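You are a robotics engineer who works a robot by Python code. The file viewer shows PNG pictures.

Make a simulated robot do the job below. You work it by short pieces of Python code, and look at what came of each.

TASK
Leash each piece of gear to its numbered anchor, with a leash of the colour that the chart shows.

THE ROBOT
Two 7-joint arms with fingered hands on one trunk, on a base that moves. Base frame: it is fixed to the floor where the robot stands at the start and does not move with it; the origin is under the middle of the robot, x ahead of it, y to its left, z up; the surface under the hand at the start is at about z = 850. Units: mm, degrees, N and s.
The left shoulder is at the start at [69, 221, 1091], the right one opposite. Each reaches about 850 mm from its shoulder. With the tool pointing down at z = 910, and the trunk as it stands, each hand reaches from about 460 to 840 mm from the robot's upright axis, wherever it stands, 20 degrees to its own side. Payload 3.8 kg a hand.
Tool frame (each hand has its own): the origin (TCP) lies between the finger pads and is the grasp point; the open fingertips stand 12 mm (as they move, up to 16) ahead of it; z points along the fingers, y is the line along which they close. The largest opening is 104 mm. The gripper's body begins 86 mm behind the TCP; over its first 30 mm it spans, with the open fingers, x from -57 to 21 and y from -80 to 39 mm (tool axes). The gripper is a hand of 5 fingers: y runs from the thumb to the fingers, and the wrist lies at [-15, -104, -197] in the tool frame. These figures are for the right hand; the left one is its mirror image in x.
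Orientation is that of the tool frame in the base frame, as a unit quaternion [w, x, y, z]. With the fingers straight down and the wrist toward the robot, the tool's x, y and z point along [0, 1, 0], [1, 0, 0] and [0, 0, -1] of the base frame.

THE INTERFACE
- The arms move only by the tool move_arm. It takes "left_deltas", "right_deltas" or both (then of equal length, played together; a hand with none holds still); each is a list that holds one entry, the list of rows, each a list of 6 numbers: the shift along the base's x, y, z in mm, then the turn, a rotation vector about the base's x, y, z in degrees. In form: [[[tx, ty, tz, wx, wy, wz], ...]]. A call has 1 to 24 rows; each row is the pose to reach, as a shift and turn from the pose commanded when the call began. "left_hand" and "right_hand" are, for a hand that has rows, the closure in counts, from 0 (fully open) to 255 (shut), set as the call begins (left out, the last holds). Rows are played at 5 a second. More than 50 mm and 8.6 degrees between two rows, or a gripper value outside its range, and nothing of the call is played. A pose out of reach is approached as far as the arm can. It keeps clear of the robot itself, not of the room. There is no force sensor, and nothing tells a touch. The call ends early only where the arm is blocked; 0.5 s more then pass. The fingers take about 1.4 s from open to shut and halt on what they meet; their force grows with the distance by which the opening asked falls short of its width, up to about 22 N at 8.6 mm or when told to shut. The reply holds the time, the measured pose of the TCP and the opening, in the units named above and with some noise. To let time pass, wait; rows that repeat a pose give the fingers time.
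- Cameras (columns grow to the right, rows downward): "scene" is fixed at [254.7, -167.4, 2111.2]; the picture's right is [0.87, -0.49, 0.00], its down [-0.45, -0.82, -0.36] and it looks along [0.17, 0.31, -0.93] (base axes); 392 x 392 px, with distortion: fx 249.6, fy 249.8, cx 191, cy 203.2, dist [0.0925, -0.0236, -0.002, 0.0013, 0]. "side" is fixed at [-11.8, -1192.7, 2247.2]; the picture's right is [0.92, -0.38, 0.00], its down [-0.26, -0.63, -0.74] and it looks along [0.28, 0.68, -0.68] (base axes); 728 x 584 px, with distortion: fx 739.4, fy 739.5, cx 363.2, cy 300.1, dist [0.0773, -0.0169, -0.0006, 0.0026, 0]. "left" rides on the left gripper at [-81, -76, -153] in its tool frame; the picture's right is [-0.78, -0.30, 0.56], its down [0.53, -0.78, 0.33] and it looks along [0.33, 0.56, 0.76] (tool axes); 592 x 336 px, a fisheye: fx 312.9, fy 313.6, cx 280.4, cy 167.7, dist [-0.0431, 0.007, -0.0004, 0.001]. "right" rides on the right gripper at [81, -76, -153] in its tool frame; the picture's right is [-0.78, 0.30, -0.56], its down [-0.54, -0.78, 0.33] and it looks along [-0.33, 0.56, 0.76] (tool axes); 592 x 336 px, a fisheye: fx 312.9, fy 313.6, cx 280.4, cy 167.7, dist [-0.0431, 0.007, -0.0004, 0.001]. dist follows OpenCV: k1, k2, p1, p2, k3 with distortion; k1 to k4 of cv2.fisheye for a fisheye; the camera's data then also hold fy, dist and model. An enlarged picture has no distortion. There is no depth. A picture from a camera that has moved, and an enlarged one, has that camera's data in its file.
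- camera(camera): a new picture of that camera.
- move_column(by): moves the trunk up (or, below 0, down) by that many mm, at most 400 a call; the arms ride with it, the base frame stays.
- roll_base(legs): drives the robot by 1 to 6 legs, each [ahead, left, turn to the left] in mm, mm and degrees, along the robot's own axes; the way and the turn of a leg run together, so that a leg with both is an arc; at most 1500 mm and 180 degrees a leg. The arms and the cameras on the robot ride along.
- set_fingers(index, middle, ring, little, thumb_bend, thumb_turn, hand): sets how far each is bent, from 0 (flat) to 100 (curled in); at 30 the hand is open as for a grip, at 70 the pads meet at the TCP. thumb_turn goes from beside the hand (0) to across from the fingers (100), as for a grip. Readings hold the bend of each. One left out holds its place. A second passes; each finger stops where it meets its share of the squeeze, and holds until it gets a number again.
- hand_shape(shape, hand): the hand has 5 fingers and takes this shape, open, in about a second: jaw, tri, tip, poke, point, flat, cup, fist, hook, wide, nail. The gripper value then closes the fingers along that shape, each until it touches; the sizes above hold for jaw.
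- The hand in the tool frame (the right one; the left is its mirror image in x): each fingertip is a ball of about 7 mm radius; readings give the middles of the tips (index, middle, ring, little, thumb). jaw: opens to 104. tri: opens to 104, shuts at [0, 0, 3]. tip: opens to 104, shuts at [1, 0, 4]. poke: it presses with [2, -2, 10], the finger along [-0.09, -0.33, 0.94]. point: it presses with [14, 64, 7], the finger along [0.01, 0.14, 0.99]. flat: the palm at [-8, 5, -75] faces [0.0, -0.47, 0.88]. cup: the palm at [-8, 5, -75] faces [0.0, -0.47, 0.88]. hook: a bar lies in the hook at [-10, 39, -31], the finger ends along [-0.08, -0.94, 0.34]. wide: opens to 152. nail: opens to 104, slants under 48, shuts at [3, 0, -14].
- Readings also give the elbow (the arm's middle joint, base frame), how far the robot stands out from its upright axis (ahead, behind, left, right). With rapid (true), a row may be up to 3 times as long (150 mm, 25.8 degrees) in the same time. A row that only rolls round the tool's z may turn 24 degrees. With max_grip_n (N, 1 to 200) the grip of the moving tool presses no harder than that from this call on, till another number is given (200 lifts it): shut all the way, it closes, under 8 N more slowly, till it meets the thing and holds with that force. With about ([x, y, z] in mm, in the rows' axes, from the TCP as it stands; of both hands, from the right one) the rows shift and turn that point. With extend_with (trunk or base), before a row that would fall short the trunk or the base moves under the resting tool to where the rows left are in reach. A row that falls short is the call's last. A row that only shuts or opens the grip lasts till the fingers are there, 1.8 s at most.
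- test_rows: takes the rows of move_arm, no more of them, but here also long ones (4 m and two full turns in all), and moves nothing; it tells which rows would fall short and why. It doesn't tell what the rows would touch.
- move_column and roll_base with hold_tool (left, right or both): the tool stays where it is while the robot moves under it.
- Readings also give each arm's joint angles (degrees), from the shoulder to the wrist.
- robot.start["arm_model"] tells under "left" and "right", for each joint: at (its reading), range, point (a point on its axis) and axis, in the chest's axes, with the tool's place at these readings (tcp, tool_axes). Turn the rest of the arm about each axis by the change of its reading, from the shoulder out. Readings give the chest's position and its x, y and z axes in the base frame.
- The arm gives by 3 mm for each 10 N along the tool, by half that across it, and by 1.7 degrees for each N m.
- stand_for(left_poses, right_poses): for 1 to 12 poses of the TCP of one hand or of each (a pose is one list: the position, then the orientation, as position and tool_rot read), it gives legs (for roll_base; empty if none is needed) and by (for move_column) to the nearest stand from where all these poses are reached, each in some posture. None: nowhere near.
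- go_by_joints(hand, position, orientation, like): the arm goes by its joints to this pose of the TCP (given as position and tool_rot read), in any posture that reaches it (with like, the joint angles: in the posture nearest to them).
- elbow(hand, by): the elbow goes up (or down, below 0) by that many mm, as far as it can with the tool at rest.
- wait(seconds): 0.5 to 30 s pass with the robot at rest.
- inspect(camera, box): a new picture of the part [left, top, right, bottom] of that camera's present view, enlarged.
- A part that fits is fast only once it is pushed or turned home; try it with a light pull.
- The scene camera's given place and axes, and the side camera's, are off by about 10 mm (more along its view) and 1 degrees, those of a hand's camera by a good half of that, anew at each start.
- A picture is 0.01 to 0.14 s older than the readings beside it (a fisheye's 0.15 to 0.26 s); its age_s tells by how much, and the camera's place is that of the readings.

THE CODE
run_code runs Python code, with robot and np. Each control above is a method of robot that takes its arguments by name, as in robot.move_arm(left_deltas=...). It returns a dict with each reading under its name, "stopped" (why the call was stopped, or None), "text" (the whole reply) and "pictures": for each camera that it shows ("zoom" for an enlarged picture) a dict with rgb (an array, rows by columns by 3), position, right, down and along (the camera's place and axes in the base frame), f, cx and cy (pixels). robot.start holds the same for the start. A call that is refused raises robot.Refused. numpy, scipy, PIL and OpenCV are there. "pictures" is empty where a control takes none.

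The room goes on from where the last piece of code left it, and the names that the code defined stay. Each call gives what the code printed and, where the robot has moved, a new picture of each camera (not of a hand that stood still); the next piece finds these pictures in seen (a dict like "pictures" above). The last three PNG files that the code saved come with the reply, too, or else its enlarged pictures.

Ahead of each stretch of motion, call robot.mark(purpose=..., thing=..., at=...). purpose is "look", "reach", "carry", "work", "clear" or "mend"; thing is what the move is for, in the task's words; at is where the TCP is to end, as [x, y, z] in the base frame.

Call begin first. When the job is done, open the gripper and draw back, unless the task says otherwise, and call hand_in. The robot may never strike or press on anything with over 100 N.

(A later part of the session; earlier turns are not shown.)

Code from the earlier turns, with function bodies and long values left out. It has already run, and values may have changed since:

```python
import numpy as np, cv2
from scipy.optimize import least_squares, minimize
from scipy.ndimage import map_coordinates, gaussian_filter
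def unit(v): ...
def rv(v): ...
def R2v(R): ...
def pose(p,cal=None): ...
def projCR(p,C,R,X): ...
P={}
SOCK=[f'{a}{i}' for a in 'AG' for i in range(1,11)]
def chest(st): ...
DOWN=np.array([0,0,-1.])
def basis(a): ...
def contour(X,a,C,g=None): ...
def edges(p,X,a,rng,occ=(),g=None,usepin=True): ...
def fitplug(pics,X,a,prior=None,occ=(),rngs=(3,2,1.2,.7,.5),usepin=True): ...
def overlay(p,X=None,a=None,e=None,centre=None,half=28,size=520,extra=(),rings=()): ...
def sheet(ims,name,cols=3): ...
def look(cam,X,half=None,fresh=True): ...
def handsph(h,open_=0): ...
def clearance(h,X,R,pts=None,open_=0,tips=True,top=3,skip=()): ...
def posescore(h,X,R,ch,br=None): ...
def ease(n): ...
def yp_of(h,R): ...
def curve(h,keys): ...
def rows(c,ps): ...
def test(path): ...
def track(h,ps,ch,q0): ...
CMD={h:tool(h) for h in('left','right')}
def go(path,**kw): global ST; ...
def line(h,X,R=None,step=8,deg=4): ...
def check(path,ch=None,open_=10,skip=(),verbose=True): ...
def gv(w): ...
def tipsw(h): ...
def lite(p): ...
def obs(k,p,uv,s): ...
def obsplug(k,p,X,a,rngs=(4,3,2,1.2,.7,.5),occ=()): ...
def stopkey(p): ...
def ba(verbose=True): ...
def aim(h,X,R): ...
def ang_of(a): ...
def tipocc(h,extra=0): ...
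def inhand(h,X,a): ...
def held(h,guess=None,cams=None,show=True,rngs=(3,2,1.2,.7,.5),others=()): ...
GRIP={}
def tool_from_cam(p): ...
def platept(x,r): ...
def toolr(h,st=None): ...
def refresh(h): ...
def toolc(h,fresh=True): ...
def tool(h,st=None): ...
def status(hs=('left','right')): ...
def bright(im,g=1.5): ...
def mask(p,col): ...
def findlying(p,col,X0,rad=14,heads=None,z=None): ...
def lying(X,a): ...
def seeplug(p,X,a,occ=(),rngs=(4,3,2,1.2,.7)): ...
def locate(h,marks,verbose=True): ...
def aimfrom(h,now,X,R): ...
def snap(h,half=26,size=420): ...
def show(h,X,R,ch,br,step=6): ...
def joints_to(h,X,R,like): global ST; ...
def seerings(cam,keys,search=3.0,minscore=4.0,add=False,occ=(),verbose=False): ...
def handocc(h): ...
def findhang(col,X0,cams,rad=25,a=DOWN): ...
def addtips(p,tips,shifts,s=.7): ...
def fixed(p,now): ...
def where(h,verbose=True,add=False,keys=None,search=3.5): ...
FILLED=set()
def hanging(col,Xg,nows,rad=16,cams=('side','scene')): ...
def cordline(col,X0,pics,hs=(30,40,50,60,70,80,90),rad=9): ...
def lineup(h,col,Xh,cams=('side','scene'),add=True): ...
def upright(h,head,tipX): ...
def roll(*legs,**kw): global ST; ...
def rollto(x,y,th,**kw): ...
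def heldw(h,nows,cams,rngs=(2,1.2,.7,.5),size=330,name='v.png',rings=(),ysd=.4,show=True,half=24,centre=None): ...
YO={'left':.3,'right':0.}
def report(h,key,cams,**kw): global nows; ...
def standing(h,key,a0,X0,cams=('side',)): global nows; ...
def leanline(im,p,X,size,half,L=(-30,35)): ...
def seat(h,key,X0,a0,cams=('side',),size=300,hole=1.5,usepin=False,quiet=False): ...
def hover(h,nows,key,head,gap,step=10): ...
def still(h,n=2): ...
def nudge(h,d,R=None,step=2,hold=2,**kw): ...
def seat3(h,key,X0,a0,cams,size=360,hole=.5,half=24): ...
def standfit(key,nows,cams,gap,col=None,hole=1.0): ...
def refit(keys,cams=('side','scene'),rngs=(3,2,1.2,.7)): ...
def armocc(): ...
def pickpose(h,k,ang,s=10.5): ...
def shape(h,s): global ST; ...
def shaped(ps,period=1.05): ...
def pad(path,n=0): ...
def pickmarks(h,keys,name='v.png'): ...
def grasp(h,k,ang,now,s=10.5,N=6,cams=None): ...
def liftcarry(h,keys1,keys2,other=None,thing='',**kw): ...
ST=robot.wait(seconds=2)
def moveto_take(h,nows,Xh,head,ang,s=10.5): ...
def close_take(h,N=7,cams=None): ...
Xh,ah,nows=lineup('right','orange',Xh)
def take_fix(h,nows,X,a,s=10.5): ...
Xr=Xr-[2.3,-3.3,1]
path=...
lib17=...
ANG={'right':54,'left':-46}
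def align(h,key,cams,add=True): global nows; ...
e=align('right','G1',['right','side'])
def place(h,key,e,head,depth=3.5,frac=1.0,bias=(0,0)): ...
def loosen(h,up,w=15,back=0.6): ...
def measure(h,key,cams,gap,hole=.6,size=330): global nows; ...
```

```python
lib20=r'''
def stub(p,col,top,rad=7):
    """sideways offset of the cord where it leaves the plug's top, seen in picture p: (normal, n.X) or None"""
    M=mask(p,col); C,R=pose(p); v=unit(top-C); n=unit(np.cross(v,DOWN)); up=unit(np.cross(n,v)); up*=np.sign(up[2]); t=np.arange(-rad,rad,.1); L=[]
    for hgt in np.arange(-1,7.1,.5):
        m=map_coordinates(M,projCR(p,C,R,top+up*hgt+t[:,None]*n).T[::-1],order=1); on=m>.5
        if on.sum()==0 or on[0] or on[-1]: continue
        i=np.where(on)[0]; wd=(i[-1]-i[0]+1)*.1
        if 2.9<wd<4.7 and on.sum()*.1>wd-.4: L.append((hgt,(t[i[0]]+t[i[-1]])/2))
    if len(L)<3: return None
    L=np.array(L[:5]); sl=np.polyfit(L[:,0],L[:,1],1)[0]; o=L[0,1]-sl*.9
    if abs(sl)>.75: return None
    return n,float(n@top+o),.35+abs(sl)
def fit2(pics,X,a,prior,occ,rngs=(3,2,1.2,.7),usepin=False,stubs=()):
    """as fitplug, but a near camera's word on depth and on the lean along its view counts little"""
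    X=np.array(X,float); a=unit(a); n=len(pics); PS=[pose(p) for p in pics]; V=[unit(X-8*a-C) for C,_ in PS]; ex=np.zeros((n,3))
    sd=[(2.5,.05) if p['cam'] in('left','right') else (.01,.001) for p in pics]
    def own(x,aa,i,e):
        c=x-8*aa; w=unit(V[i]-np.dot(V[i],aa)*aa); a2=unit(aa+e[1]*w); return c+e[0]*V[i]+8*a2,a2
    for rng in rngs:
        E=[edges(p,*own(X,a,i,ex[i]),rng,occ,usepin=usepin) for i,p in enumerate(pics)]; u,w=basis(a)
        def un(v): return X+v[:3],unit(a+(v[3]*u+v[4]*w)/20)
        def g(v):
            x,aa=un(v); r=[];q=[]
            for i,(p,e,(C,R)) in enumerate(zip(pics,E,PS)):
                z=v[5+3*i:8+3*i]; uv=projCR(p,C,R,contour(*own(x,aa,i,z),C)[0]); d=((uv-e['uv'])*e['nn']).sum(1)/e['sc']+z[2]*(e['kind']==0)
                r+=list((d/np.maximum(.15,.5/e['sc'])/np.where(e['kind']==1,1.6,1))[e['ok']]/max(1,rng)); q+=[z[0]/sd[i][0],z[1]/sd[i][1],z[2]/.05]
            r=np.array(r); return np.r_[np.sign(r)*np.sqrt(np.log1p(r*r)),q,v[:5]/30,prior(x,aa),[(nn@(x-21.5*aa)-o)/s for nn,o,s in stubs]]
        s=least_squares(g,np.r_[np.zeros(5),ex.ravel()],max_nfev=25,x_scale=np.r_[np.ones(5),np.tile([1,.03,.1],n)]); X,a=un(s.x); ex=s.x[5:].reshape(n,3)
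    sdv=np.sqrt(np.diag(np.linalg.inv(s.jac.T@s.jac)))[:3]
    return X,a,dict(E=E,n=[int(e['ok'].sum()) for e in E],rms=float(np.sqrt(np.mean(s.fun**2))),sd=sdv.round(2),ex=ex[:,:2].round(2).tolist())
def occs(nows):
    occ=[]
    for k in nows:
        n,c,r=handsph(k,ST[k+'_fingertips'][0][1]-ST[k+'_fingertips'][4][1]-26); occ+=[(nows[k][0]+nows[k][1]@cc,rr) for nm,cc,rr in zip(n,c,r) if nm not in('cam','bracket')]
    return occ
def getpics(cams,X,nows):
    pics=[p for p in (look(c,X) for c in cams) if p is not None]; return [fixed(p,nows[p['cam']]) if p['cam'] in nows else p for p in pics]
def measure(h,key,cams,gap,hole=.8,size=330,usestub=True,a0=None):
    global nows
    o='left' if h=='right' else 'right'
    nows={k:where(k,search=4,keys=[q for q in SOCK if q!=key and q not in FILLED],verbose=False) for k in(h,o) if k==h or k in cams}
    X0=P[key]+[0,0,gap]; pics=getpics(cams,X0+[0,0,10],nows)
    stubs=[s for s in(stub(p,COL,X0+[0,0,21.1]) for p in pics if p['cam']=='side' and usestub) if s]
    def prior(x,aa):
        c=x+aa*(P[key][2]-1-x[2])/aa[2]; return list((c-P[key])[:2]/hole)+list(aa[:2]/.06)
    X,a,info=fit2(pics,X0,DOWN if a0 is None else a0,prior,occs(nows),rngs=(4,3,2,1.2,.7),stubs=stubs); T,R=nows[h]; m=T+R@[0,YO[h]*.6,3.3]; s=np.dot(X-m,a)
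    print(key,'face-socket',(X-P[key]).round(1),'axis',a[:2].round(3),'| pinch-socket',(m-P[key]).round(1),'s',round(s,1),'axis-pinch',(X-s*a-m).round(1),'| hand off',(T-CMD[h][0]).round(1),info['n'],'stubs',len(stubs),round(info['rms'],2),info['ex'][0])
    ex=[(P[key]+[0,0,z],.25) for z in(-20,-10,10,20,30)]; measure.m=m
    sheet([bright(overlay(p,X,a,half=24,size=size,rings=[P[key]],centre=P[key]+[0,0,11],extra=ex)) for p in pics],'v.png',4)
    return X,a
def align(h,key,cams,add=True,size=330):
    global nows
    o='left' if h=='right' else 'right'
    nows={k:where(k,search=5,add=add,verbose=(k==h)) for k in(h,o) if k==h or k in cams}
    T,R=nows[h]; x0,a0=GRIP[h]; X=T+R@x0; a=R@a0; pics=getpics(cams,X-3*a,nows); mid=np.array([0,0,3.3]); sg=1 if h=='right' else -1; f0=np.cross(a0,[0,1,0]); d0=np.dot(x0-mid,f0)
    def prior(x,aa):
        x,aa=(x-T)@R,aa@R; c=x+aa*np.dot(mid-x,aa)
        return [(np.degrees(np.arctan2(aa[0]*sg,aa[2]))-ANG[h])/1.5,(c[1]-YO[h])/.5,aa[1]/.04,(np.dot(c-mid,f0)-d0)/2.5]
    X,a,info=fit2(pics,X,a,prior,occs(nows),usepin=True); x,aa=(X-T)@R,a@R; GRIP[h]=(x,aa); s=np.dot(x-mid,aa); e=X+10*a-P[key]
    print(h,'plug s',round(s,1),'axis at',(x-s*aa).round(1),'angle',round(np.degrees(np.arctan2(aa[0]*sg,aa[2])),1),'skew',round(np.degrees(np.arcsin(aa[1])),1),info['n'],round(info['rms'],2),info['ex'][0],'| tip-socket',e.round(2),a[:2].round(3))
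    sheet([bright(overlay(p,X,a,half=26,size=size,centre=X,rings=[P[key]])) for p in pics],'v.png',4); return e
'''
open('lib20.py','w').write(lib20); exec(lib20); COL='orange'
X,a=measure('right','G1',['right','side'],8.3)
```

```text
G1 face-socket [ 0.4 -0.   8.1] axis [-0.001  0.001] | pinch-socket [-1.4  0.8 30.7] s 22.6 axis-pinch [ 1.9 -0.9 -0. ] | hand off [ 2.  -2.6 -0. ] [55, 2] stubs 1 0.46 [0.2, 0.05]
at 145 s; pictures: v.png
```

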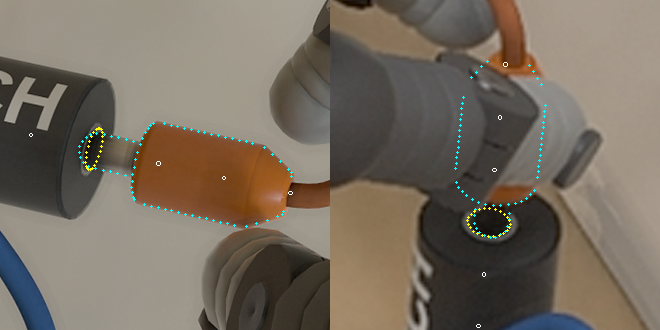

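```python
import inspect, os
import glob,re
src={}
files=sorted(glob.glob('lib*.py'),key=lambda s:int(re.sub(r'\D','',s) or 1))
import ast
for fn in files:
    t=open(fn).read()
    for nd in ast.parse(t).body:
        if isinstance(nd,ast.FunctionDef): src[nd.name]=(fn,ast.get_source_segment(t,nd))
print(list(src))
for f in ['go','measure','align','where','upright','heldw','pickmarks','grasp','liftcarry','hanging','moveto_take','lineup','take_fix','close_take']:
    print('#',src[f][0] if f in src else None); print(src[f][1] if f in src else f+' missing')
```

```text
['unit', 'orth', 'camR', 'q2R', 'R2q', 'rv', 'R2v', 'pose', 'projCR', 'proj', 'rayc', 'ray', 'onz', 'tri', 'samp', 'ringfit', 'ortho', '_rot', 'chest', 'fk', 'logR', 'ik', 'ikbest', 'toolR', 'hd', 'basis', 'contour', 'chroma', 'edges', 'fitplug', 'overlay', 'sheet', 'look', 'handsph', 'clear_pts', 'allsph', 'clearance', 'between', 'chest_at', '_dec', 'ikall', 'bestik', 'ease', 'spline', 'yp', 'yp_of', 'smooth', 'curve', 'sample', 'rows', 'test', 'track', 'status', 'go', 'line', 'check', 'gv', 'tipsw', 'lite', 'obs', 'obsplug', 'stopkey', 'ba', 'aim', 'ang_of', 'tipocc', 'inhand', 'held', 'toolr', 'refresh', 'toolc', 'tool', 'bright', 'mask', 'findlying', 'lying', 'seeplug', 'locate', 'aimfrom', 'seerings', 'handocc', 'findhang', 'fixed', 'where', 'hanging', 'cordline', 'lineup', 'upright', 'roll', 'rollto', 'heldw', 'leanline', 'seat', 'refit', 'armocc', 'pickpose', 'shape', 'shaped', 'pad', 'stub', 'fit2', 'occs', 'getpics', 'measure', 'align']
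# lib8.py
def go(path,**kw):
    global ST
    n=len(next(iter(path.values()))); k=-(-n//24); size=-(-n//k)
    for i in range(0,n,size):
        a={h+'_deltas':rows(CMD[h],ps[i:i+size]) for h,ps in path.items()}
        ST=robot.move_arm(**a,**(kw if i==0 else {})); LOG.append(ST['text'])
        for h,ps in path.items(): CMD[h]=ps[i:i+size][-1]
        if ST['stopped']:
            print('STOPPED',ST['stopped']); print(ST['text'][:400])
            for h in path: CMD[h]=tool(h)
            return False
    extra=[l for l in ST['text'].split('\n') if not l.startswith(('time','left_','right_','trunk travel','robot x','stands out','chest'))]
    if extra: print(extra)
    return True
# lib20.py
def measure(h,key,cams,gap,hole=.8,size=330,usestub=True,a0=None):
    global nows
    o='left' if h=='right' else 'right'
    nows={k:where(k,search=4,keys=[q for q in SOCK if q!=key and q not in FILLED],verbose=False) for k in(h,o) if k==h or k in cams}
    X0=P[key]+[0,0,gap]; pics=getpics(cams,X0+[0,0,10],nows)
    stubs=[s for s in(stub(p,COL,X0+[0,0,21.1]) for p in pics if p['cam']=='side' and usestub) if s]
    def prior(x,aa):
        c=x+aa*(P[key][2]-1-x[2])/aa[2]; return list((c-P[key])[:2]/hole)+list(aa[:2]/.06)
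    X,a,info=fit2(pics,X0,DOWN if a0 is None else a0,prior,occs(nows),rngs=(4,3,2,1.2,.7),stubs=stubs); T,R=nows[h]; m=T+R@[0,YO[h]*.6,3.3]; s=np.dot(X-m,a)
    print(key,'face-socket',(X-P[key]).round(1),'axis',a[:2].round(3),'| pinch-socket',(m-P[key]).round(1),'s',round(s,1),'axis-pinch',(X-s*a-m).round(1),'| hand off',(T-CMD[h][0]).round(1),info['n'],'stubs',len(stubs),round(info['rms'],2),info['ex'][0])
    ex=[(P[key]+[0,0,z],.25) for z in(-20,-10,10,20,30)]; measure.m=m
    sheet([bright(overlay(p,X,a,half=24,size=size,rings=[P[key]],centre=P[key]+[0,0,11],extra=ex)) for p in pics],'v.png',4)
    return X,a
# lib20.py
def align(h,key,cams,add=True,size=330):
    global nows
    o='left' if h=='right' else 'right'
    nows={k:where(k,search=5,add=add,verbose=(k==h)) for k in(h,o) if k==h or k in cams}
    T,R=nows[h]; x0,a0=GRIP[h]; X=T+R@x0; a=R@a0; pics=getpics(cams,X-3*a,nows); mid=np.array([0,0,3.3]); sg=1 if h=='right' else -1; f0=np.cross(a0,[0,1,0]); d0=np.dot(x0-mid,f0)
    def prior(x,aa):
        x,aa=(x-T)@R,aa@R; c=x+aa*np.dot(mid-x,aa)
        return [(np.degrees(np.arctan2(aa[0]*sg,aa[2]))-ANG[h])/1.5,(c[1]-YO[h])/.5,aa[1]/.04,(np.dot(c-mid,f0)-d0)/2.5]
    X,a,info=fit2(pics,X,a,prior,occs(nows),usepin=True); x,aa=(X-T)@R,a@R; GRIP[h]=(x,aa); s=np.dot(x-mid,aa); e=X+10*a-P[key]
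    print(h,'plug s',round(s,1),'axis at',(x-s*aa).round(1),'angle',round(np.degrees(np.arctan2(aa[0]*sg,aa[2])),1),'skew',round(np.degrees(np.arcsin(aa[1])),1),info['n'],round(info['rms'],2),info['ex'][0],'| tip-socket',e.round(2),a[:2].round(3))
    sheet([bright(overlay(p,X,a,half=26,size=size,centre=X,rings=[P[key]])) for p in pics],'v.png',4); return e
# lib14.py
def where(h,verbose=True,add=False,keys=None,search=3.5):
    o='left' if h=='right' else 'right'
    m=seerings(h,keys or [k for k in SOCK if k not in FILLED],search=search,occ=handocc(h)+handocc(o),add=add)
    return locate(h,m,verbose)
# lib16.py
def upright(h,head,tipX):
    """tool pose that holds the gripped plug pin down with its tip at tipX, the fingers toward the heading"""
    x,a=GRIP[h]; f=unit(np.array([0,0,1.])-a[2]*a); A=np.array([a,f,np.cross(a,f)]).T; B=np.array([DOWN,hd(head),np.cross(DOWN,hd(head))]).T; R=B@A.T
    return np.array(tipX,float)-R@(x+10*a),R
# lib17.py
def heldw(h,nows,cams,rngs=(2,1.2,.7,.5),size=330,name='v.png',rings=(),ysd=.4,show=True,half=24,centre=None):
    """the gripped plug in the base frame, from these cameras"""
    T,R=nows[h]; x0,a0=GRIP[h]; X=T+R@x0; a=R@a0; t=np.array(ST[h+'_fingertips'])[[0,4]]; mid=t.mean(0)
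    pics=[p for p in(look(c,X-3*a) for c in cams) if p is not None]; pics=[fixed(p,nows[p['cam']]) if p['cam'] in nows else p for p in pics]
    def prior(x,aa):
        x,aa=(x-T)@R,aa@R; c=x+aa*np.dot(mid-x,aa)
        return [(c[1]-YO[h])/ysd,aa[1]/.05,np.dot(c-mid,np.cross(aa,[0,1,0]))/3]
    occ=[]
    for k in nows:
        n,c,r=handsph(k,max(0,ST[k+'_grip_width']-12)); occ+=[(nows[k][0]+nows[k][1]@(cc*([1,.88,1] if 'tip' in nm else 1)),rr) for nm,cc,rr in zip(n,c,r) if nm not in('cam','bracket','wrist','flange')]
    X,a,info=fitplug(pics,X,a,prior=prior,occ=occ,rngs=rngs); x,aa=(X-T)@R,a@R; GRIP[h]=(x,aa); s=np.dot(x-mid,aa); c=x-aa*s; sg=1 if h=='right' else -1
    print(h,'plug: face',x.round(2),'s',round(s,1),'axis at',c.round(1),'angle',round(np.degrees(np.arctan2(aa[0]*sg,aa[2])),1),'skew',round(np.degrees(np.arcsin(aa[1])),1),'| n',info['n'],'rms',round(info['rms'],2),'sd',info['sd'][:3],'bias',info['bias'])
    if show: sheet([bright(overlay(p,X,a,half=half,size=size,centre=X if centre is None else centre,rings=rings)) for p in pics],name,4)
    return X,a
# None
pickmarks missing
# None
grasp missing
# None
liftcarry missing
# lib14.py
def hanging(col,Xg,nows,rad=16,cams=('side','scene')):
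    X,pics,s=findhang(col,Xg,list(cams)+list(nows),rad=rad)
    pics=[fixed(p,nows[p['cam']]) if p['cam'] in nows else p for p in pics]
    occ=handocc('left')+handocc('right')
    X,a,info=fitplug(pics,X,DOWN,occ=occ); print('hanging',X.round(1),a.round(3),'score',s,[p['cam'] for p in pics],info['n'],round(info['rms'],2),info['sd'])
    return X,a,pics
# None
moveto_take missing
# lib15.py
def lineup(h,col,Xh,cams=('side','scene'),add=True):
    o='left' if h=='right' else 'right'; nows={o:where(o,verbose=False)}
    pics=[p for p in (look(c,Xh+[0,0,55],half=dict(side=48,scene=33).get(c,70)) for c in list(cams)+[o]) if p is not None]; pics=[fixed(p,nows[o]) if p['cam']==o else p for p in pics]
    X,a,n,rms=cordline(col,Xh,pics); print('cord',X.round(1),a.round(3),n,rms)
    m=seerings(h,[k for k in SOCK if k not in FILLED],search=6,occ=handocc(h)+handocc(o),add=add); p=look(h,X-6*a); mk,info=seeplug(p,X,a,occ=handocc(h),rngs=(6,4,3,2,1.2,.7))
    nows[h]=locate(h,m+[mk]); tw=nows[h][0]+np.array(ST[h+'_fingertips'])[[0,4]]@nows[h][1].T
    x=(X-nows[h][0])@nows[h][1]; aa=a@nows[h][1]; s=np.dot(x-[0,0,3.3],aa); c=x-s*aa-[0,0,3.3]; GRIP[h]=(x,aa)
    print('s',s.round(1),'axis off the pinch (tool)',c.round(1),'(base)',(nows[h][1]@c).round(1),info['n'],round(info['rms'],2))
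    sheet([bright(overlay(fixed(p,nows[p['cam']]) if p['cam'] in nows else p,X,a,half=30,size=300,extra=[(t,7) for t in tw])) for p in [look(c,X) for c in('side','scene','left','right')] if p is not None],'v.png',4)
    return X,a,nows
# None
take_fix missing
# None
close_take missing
at 145 s; pictures: none, as the robot has not moved
```

```python
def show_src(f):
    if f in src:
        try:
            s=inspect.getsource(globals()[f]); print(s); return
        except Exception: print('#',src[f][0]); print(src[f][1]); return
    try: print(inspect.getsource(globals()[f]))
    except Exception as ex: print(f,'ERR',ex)
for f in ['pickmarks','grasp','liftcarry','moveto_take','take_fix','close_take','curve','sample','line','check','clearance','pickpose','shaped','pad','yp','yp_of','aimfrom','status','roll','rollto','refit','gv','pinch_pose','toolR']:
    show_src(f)
```

```text
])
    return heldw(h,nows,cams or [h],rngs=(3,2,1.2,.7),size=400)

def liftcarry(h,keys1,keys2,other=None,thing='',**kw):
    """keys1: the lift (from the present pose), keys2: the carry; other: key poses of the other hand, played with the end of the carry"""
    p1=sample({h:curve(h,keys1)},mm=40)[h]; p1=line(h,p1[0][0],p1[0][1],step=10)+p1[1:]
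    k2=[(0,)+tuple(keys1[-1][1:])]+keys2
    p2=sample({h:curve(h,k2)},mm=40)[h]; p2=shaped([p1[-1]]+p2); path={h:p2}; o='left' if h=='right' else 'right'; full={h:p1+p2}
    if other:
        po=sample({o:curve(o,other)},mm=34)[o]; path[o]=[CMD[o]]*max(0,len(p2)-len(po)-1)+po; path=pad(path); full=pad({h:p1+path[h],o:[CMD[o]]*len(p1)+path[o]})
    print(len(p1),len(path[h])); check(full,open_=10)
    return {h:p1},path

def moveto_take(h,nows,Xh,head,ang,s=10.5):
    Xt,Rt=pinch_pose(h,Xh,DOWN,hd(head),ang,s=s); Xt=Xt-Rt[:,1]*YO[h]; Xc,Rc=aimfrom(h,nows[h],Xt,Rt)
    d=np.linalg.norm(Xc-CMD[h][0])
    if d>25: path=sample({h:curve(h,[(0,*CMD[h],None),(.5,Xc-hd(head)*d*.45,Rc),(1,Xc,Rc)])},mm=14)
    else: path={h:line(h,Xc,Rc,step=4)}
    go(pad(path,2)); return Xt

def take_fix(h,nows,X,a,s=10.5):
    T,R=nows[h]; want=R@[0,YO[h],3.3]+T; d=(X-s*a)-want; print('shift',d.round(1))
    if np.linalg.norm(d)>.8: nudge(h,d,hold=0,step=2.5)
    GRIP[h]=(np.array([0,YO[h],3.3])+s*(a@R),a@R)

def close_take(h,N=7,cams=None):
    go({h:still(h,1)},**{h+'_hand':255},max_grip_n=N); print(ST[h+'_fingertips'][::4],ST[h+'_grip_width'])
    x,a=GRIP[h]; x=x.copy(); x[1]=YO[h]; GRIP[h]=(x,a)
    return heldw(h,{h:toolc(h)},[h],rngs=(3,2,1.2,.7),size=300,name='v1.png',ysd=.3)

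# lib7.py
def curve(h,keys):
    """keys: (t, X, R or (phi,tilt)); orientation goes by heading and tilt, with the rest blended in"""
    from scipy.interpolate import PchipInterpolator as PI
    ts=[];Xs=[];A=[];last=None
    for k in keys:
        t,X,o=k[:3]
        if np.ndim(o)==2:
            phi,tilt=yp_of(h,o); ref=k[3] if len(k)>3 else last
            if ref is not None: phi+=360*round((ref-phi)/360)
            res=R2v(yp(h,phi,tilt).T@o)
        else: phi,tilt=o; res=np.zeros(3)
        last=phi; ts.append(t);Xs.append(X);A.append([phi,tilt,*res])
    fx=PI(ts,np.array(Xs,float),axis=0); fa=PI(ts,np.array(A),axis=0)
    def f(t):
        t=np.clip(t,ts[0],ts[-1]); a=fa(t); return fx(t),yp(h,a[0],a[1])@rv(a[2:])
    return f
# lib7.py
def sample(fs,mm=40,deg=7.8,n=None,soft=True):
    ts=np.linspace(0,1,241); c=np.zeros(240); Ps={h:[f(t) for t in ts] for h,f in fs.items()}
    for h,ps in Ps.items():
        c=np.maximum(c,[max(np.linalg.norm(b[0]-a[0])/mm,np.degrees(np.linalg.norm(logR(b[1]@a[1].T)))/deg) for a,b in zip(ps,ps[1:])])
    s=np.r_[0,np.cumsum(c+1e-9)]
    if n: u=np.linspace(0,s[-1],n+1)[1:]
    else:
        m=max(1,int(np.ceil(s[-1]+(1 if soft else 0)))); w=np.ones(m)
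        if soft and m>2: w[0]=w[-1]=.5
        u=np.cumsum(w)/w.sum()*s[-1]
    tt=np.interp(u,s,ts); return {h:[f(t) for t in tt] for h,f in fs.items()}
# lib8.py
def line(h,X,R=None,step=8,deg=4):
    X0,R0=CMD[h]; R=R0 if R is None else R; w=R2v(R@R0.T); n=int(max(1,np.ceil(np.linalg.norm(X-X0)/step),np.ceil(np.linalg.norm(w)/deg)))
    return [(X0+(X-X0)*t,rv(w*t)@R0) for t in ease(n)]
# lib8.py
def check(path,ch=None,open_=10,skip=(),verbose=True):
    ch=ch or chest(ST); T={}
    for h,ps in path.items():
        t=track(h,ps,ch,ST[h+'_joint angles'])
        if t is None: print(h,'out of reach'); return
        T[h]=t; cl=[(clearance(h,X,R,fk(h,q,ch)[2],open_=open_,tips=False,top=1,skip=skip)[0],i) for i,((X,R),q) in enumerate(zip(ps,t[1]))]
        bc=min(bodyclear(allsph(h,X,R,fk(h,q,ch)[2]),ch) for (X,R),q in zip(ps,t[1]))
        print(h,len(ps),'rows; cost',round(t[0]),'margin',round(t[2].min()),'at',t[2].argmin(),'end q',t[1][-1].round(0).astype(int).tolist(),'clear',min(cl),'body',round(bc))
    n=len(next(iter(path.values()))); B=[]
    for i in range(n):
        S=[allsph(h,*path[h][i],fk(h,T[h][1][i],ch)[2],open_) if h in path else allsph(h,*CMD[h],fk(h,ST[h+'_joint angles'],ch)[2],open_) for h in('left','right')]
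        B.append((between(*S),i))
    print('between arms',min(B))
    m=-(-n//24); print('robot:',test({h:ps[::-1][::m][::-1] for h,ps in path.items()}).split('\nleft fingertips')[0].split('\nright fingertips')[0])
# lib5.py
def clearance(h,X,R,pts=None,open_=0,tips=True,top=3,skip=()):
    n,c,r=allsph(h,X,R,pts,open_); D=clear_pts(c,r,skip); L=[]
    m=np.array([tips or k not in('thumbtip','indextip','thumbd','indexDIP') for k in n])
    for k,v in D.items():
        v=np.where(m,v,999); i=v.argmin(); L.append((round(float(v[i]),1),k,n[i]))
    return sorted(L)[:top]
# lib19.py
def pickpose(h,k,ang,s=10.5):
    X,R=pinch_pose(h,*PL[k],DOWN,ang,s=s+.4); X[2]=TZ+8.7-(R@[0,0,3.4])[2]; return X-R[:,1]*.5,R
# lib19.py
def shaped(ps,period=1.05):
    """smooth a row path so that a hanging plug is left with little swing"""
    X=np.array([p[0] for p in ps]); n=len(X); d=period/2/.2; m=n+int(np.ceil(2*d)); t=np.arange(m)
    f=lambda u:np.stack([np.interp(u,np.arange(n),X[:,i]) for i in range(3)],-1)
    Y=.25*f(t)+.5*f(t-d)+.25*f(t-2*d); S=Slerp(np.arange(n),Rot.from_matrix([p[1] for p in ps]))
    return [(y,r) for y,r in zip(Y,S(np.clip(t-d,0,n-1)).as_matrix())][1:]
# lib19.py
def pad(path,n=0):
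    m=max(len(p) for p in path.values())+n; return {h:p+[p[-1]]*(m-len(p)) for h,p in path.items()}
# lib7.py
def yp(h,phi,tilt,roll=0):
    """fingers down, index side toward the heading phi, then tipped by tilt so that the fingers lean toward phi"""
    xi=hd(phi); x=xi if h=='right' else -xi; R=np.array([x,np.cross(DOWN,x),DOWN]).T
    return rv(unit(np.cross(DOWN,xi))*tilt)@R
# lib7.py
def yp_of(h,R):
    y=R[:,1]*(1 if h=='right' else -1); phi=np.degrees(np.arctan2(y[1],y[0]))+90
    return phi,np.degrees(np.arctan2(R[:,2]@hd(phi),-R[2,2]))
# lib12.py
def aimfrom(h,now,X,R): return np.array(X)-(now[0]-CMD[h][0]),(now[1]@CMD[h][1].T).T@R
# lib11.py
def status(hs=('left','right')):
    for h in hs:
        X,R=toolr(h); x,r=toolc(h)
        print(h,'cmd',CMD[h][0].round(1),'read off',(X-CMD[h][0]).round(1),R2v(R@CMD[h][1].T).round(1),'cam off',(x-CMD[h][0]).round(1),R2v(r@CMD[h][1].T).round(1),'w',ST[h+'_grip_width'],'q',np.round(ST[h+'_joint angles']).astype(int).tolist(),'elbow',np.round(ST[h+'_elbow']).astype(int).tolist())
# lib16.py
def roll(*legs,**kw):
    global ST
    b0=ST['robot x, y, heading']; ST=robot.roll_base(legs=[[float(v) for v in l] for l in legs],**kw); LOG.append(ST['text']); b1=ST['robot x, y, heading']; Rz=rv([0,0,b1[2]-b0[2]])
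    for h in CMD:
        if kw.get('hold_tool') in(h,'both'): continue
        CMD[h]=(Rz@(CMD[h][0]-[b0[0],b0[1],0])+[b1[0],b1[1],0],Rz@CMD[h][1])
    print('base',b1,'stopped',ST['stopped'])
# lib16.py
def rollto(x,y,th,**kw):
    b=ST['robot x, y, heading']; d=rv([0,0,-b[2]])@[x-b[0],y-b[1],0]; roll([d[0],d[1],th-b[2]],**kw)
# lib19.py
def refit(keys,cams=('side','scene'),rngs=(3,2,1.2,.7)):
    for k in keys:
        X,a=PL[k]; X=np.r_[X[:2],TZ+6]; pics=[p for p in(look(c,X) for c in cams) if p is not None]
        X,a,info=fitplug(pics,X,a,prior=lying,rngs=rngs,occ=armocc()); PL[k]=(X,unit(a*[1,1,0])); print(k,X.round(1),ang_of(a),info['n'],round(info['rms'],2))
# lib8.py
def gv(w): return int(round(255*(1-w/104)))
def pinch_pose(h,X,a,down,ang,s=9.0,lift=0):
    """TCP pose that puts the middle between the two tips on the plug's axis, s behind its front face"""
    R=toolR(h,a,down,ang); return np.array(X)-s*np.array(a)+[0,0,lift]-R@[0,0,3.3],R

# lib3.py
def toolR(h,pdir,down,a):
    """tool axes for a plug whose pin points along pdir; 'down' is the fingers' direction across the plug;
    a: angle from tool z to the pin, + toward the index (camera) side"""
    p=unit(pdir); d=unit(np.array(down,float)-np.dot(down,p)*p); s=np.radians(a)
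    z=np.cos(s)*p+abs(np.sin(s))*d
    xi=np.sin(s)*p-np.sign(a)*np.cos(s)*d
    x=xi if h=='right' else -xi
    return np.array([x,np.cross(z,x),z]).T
at 145 s; pictures: none, as the robot has not moved
```

```python
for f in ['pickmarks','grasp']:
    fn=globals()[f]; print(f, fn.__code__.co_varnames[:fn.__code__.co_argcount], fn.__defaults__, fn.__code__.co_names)
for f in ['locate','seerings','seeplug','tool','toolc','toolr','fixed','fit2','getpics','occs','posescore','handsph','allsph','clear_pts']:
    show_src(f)
status()
print(ST['text'])
```

```text
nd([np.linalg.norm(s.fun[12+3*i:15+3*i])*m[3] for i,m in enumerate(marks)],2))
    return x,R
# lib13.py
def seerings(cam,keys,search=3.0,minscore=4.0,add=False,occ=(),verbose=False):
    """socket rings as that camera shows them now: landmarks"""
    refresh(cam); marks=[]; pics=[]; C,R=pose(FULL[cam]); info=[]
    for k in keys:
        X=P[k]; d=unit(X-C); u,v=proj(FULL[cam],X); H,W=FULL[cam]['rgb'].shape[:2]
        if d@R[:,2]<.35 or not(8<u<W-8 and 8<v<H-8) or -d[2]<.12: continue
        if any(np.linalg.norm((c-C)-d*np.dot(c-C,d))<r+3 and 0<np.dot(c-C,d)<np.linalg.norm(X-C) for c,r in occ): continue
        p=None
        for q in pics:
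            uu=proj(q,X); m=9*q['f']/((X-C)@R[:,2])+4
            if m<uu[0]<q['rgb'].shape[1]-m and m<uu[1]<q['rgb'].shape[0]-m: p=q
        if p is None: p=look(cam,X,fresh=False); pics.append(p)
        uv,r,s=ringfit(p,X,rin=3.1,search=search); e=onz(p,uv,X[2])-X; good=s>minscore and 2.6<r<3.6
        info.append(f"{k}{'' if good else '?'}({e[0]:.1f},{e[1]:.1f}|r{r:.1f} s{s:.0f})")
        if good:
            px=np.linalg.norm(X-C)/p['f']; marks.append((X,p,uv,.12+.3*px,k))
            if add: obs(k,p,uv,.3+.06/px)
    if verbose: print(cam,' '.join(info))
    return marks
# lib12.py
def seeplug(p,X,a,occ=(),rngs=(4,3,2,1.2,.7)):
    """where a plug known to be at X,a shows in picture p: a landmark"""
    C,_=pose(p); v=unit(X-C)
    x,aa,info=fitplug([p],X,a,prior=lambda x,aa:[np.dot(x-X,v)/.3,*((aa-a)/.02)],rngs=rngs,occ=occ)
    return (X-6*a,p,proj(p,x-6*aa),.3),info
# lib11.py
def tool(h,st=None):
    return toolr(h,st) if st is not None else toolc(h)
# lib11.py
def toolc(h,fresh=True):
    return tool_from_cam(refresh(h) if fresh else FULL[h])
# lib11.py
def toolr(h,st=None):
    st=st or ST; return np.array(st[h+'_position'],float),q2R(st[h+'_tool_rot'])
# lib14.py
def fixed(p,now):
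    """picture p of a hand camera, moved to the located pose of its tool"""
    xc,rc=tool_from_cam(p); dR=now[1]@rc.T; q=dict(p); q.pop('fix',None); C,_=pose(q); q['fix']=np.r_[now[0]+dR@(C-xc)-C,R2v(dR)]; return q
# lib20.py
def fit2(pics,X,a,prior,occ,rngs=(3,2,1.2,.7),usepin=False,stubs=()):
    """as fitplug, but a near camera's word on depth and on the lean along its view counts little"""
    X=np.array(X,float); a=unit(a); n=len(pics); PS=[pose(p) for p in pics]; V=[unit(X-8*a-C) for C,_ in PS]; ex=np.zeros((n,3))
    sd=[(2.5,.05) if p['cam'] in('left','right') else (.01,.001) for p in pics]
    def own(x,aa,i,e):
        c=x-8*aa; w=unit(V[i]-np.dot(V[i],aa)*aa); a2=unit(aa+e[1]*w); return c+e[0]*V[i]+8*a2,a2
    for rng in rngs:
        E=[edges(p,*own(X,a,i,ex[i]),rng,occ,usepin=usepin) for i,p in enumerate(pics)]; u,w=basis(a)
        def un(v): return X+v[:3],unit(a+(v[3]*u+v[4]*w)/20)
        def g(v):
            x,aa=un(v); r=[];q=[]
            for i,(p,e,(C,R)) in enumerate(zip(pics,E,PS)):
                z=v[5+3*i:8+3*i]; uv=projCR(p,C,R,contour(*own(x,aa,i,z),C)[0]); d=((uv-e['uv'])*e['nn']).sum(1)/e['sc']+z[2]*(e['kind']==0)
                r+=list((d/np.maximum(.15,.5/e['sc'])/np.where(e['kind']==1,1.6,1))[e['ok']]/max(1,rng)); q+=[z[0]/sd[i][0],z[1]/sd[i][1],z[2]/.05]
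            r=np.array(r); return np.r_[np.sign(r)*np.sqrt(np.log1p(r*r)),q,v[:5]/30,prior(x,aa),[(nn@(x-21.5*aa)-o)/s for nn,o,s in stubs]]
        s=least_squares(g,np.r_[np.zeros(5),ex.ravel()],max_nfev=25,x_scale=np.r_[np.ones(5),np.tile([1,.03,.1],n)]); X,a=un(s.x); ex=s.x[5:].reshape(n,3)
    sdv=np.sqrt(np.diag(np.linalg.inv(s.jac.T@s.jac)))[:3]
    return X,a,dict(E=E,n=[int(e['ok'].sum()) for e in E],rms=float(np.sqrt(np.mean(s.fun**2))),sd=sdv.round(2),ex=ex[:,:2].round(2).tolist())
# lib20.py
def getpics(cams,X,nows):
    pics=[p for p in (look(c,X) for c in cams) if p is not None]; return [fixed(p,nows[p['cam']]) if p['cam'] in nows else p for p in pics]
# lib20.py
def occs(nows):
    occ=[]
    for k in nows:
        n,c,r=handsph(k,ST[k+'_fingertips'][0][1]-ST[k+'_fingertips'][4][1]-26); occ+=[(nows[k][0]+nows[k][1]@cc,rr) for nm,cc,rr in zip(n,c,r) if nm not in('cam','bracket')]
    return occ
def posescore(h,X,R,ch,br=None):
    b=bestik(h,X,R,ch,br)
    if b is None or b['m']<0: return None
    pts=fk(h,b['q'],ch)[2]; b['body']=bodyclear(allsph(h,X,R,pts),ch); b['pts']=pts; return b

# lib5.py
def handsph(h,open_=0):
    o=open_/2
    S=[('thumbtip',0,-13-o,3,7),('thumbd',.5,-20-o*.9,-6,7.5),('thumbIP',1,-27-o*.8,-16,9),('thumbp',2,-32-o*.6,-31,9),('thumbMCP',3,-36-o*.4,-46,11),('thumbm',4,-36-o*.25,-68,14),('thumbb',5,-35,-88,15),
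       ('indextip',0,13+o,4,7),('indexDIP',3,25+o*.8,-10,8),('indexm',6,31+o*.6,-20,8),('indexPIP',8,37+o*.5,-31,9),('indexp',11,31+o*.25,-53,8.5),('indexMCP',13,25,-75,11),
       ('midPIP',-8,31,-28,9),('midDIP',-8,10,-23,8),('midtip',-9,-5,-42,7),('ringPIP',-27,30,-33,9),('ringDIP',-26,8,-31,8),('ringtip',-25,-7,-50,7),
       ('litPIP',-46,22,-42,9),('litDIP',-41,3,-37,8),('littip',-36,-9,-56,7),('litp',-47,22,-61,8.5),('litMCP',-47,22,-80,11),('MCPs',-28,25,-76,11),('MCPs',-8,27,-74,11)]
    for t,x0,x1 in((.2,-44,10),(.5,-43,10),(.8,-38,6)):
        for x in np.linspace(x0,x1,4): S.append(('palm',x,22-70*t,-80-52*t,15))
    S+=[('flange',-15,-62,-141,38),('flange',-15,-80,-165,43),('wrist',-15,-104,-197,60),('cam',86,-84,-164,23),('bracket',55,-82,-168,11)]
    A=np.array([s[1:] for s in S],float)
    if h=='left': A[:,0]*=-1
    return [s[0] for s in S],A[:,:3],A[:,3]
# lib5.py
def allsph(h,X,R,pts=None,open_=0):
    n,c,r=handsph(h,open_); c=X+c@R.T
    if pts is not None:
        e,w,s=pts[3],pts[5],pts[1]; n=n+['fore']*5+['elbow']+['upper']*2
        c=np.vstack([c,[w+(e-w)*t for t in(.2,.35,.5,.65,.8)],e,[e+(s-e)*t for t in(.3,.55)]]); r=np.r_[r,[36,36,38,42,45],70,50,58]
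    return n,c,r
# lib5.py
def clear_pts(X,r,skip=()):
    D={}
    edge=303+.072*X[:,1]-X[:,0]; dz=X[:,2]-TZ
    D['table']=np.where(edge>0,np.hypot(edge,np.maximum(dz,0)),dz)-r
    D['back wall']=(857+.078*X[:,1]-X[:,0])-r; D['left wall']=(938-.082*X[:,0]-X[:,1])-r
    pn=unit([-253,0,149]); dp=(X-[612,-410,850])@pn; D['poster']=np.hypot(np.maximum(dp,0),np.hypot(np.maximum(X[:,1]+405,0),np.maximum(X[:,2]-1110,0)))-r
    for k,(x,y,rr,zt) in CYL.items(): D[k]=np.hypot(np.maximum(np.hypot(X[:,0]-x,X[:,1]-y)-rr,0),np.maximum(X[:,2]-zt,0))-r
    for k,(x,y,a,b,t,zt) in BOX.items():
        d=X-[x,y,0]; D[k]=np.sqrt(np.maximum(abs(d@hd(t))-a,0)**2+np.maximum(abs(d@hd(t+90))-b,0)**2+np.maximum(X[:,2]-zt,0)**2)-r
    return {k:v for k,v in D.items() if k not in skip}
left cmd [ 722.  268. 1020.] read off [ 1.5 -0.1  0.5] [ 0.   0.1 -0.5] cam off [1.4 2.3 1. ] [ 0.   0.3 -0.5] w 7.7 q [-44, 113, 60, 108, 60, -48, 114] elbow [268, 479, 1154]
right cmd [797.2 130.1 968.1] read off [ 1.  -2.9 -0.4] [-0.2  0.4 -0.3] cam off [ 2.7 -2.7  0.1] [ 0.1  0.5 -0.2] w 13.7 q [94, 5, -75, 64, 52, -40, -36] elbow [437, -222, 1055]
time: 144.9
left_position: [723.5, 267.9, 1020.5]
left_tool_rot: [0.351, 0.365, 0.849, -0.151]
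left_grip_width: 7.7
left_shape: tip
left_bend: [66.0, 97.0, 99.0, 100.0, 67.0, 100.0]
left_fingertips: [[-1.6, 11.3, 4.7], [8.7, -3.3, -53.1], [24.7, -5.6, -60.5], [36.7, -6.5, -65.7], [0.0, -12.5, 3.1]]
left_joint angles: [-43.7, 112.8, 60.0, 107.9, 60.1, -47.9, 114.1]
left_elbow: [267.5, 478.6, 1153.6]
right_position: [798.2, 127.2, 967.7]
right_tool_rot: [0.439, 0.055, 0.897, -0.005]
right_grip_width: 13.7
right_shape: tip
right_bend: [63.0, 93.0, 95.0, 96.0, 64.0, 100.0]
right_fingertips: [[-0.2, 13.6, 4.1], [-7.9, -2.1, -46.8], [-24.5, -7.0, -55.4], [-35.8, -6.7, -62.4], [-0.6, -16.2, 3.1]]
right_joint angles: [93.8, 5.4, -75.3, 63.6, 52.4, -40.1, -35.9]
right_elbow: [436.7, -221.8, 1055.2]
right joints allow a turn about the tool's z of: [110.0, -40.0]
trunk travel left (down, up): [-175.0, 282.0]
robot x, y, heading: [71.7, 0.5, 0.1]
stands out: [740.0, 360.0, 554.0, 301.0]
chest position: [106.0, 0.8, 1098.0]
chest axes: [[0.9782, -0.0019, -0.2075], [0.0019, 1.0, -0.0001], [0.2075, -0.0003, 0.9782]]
at 145 s; pictures: none, as the robot has not moved
```

```python
X,a=measure('right','G1',['right','side','left'],8.1)
```

```text
G1 face-socket [2.2 0.6 7.6] axis [0.005 0.004] | pinch-socket [-1.4  0.8 30.7] s 23.1 axis-pinch [ 3.5 -0.3  0. ] | hand off [ 2.  -2.6 -0. ] [55, 0, 5] stubs 1 0.7 [-1.44, 0.04]
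at 145 s; pictures: v.png
```

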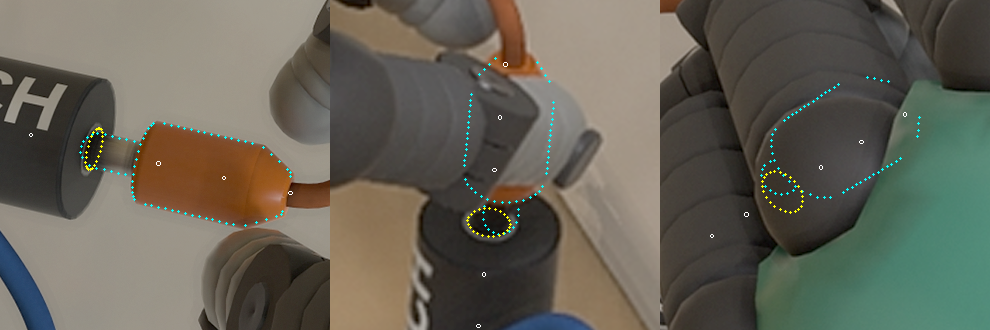

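```python
robot.mark(purpose='work',thing='orange leash plug into the torch',at=(P['G1']+[0,0,22]).tolist())
nudge('right',np.array([2.3,-.7,-.6]),hold=1)
go({'right':still('right',1)},right_hand=255,max_grip_n=10)
print(ST['right_fingertips'][::4],ST['right_grip_width'])
C0=CMD['right'][0].copy()
nudge('right',np.array([1.0,-2.2,-6.5]),step=2.5,hold=2)
X,a=measure('right','G1',['right','side'],8.0)
print(ST['right_fingertips'][::4],ST['right_grip_width'])
```

```text
[[0.7, 9.0, 5.0], [-0.6, -10.0, 2.8]] 0.0
G1 face-socket [ 1.3 -1.6  6.3] axis [-0.03   0.002] | pinch-socket [ 0.4 -1.3 28.5] s 22.2 axis-pinch [ 1.6 -0.3 -0. ] | hand off [ 0.5 -1.9  4.8] [42, 0] stubs 1 0.47 [1.4, 0.03]
[[1.1, 7.9, 4.3], [-2.3, -9.1, 3.0]] 0.0
at 149 s; pictures: scene, right, side, v.png
```

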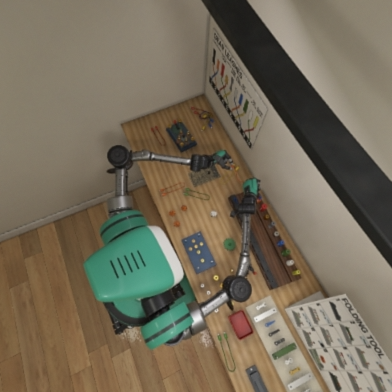

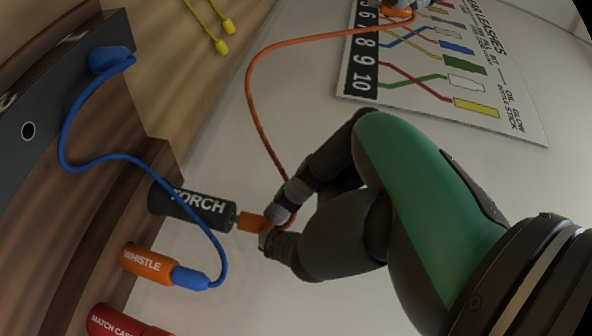

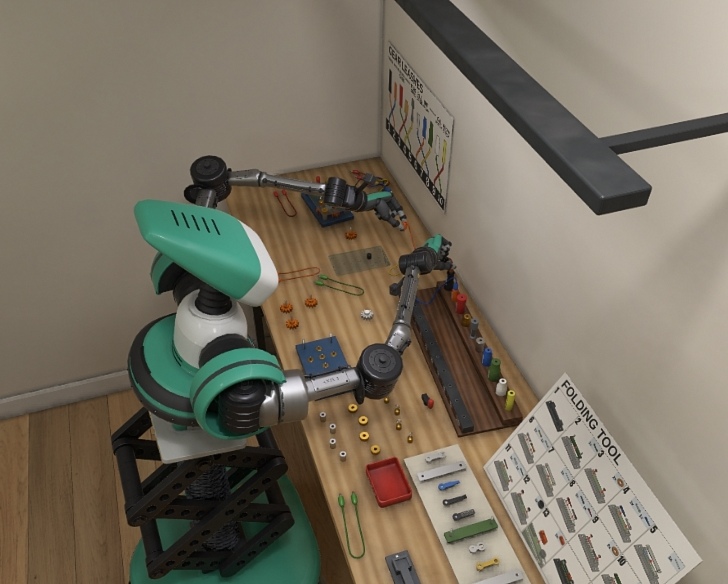

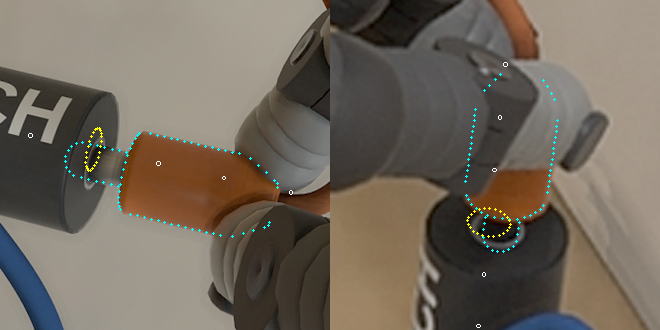

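```python
nudge('right',np.array([.5,-1.0,-6.0]),step=2.0,hold=2)
X,a=measure('right','G1',['right','side'],3.0,hole=2)
print(ST['right_fingertips'][::4],ST['right_grip_width'],CMD['right'][0]-C0)
```

```text
G1 face-socket [ 2.1 -1.7  4.7] axis [ 0.009 -0.   ] | pinch-socket [-0.5 -2.  26.4] s 21.8 axis-pinch [2.5 0.4 0. ] | hand off [-0.9 -1.6  8.8] [41, 0] stubs 1 0.3 [1.14, 0.02]
[[1.7, 8.7, 4.8], [-2.1, -8.5, 3.2]] 0.0 [  1.5  -3.2 -12.5]
at 150 s; pictures: scene, side, v.png
```

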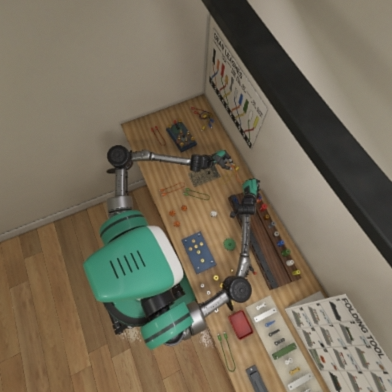

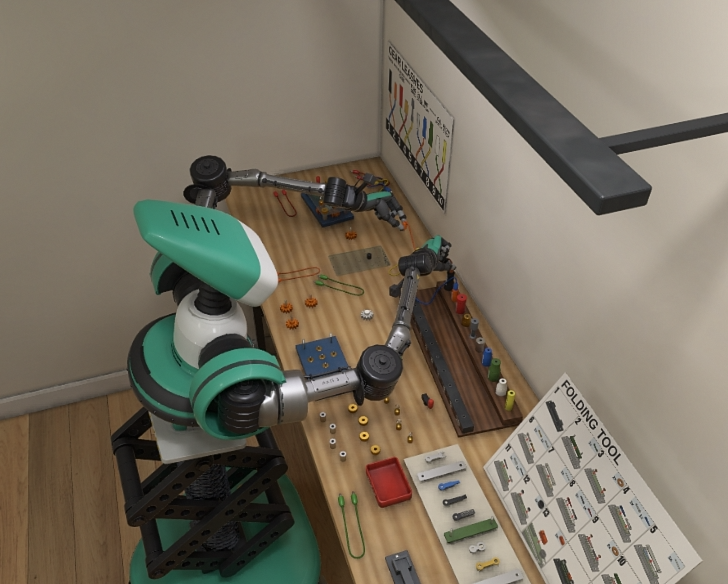

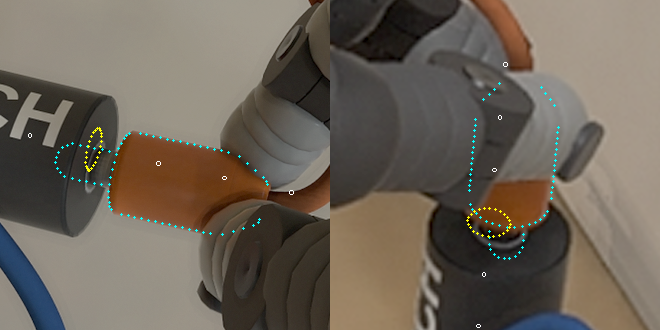

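```python
nudge('right',np.array([1.3,-1.0,-4.8]),step=2.0,hold=2)
X,a=measure('right','G1',['right','side'],1.5,hole=2)
print(ST['right_fingertips'][::4],ST['right_grip_width'],CMD['right'][0]-C0)
```

```text
G1 face-socket [ 2.4 -1.8  0.2] axis [-0.015 -0.002] | pinch-socket [ 0.5 -2.2 21.7] s 21.5 axis-pinch [ 2.3  0.4 -0. ] | hand off [-1.2 -0.7  8.8] [40, 1] stubs 1 0.35 [1.34, -0.01]
[[1.7, 8.7, 4.8], [-2.1, -8.5, 3.2]] 0.1 [  2.8  -4.2 -17.3]
at 151 s; pictures: scene, right, side, v.png
```

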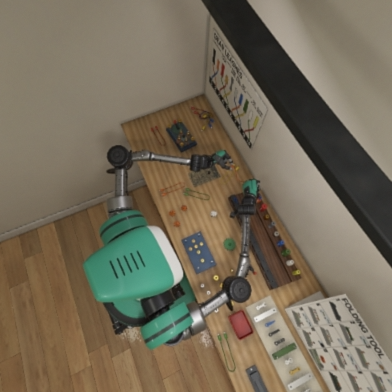

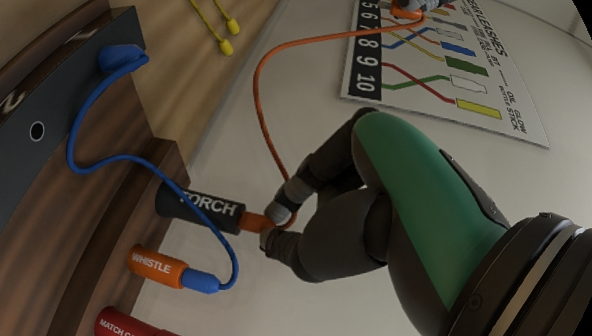

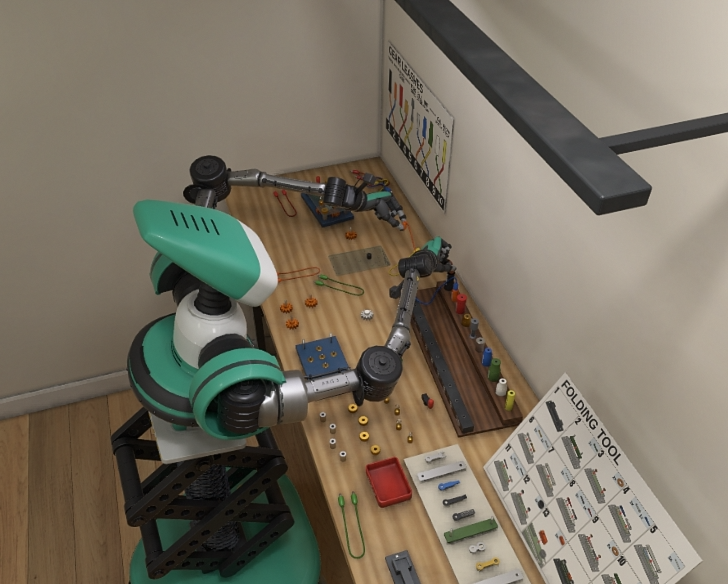

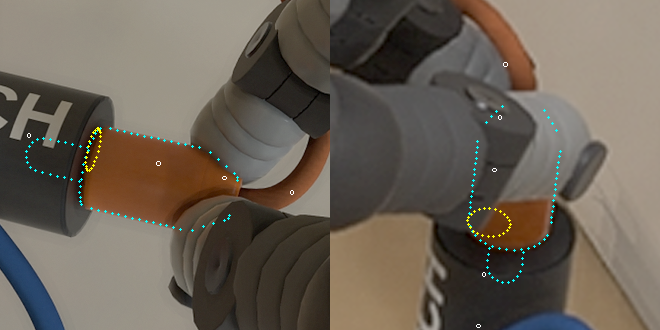

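```python
R0=CMD['right'][1]
ps=[(CMD['right'][0]+[0.2,0,-1.8],R0)]*2
Xu=C0+[0.3,-0.3,-7.6]
ps+=[(ps[0][0]+(Xu-ps[0][0])*t,R0) for t in (.3,.7,1,1)]
go({'right':ps})
X,a=measure('right','G1',['right','side'],.5,hole=1.5)
print(GRIP['left'],ANG)
# plan
Xt,Rt=upright('left',-31,P['A2']+[0,0,14]); print(Xt,yp_of('left',Rt),yp_of('left',CMD['left'][1]),yp_of('right',R0))
for hd_ in(-20,-25,-31,-36,-42):
    Xt,Rt=upright('left',hd_,P['A2']+[0,0,-3.5]); b=posescore('left',Xt,Rt,chest(ST)); 
    Xp=Xt+[0,0,4]
    print(hd_,clearance('left',Xt,Rt,b['pts'] if b else None,open_=8,tips=True,top=4),b and (round(b['m']),np.round(b['q']).tolist()))
```

```text
G1 face-socket [ 4.1 -1.1  0.5] axis [-0.024 -0.005] | pinch-socket [ 1.  -1.8 23.6] s 23.0 axis-pinch [ 3.6  0.8 -0.1] | hand off [ 1.8 -4.2  1.1] [42, 5] stubs 1 0.51 [0.5, -0.01]
(array([ 5.15639142,  0.73585105, 13.15033525]), array([ 0.70936483, -0.02816013,  0.70427874])) {'right': 54, 'left': -46}
[681.65373106  99.55790813 916.17310018] (np.float64(-32.601471175004875), np.float64(45.21750438923418)) (np.float64(-46.0), np.float64(45.0)) (np.float64(174.3597834674036), np.float64(-52.461209880161704))
-20 [(6.7, 'pA1', 'indexDIP'), (9.5, 'bar', 'thumbtip'), (31.1, 'board', 'thumbtip'), (38.3, 'table', 'litPIP')] (26, [121.0, 28.0, -121.0, 111.0, -136.0, 85.0, -4.0])
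-25 [(6.0, 'pA1', 'indexDIP'), (9.5, 'bar', 'thumbtip'), (31.1, 'board', 'thumbtip'), (38.3, 'table', 'litPIP')] (24, [122.0, 31.0, -123.0, 114.0, -139.0, 81.0, -6.0])
-31 [(5.9, 'pA1', 'indexDIP'), (9.5, 'bar', 'thumbtip'), (31.1, 'board', 'thumbtip'), (38.3, 'table', 'litPIP')] (26, [84.0, 42.0, -82.0, 116.0, 19.0, -89.0, 145.0])
-36 [(4.7, 'pA1', 'midPIP'), (9.5, 'bar', 'thumbtip'), (31.1, 'board', 'thumbtip'), (38.3, 'table', 'litPIP')] (27, [69.0, 42.0, -66.0, 117.0, 13.0, -86.0, 132.0])
-42 [(2.4, 'pA1', 'midPIP'), (9.5, 'bar', 'thumbtip'), (31.1, 'board', 'thumbtip'), (38.3, 'table', 'litPIP')] (26, [67.0, 45.0, -63.0, 118.0, 16.0, -79.0, 126.0])
at 152 s; pictures: scene, side, v.png
```

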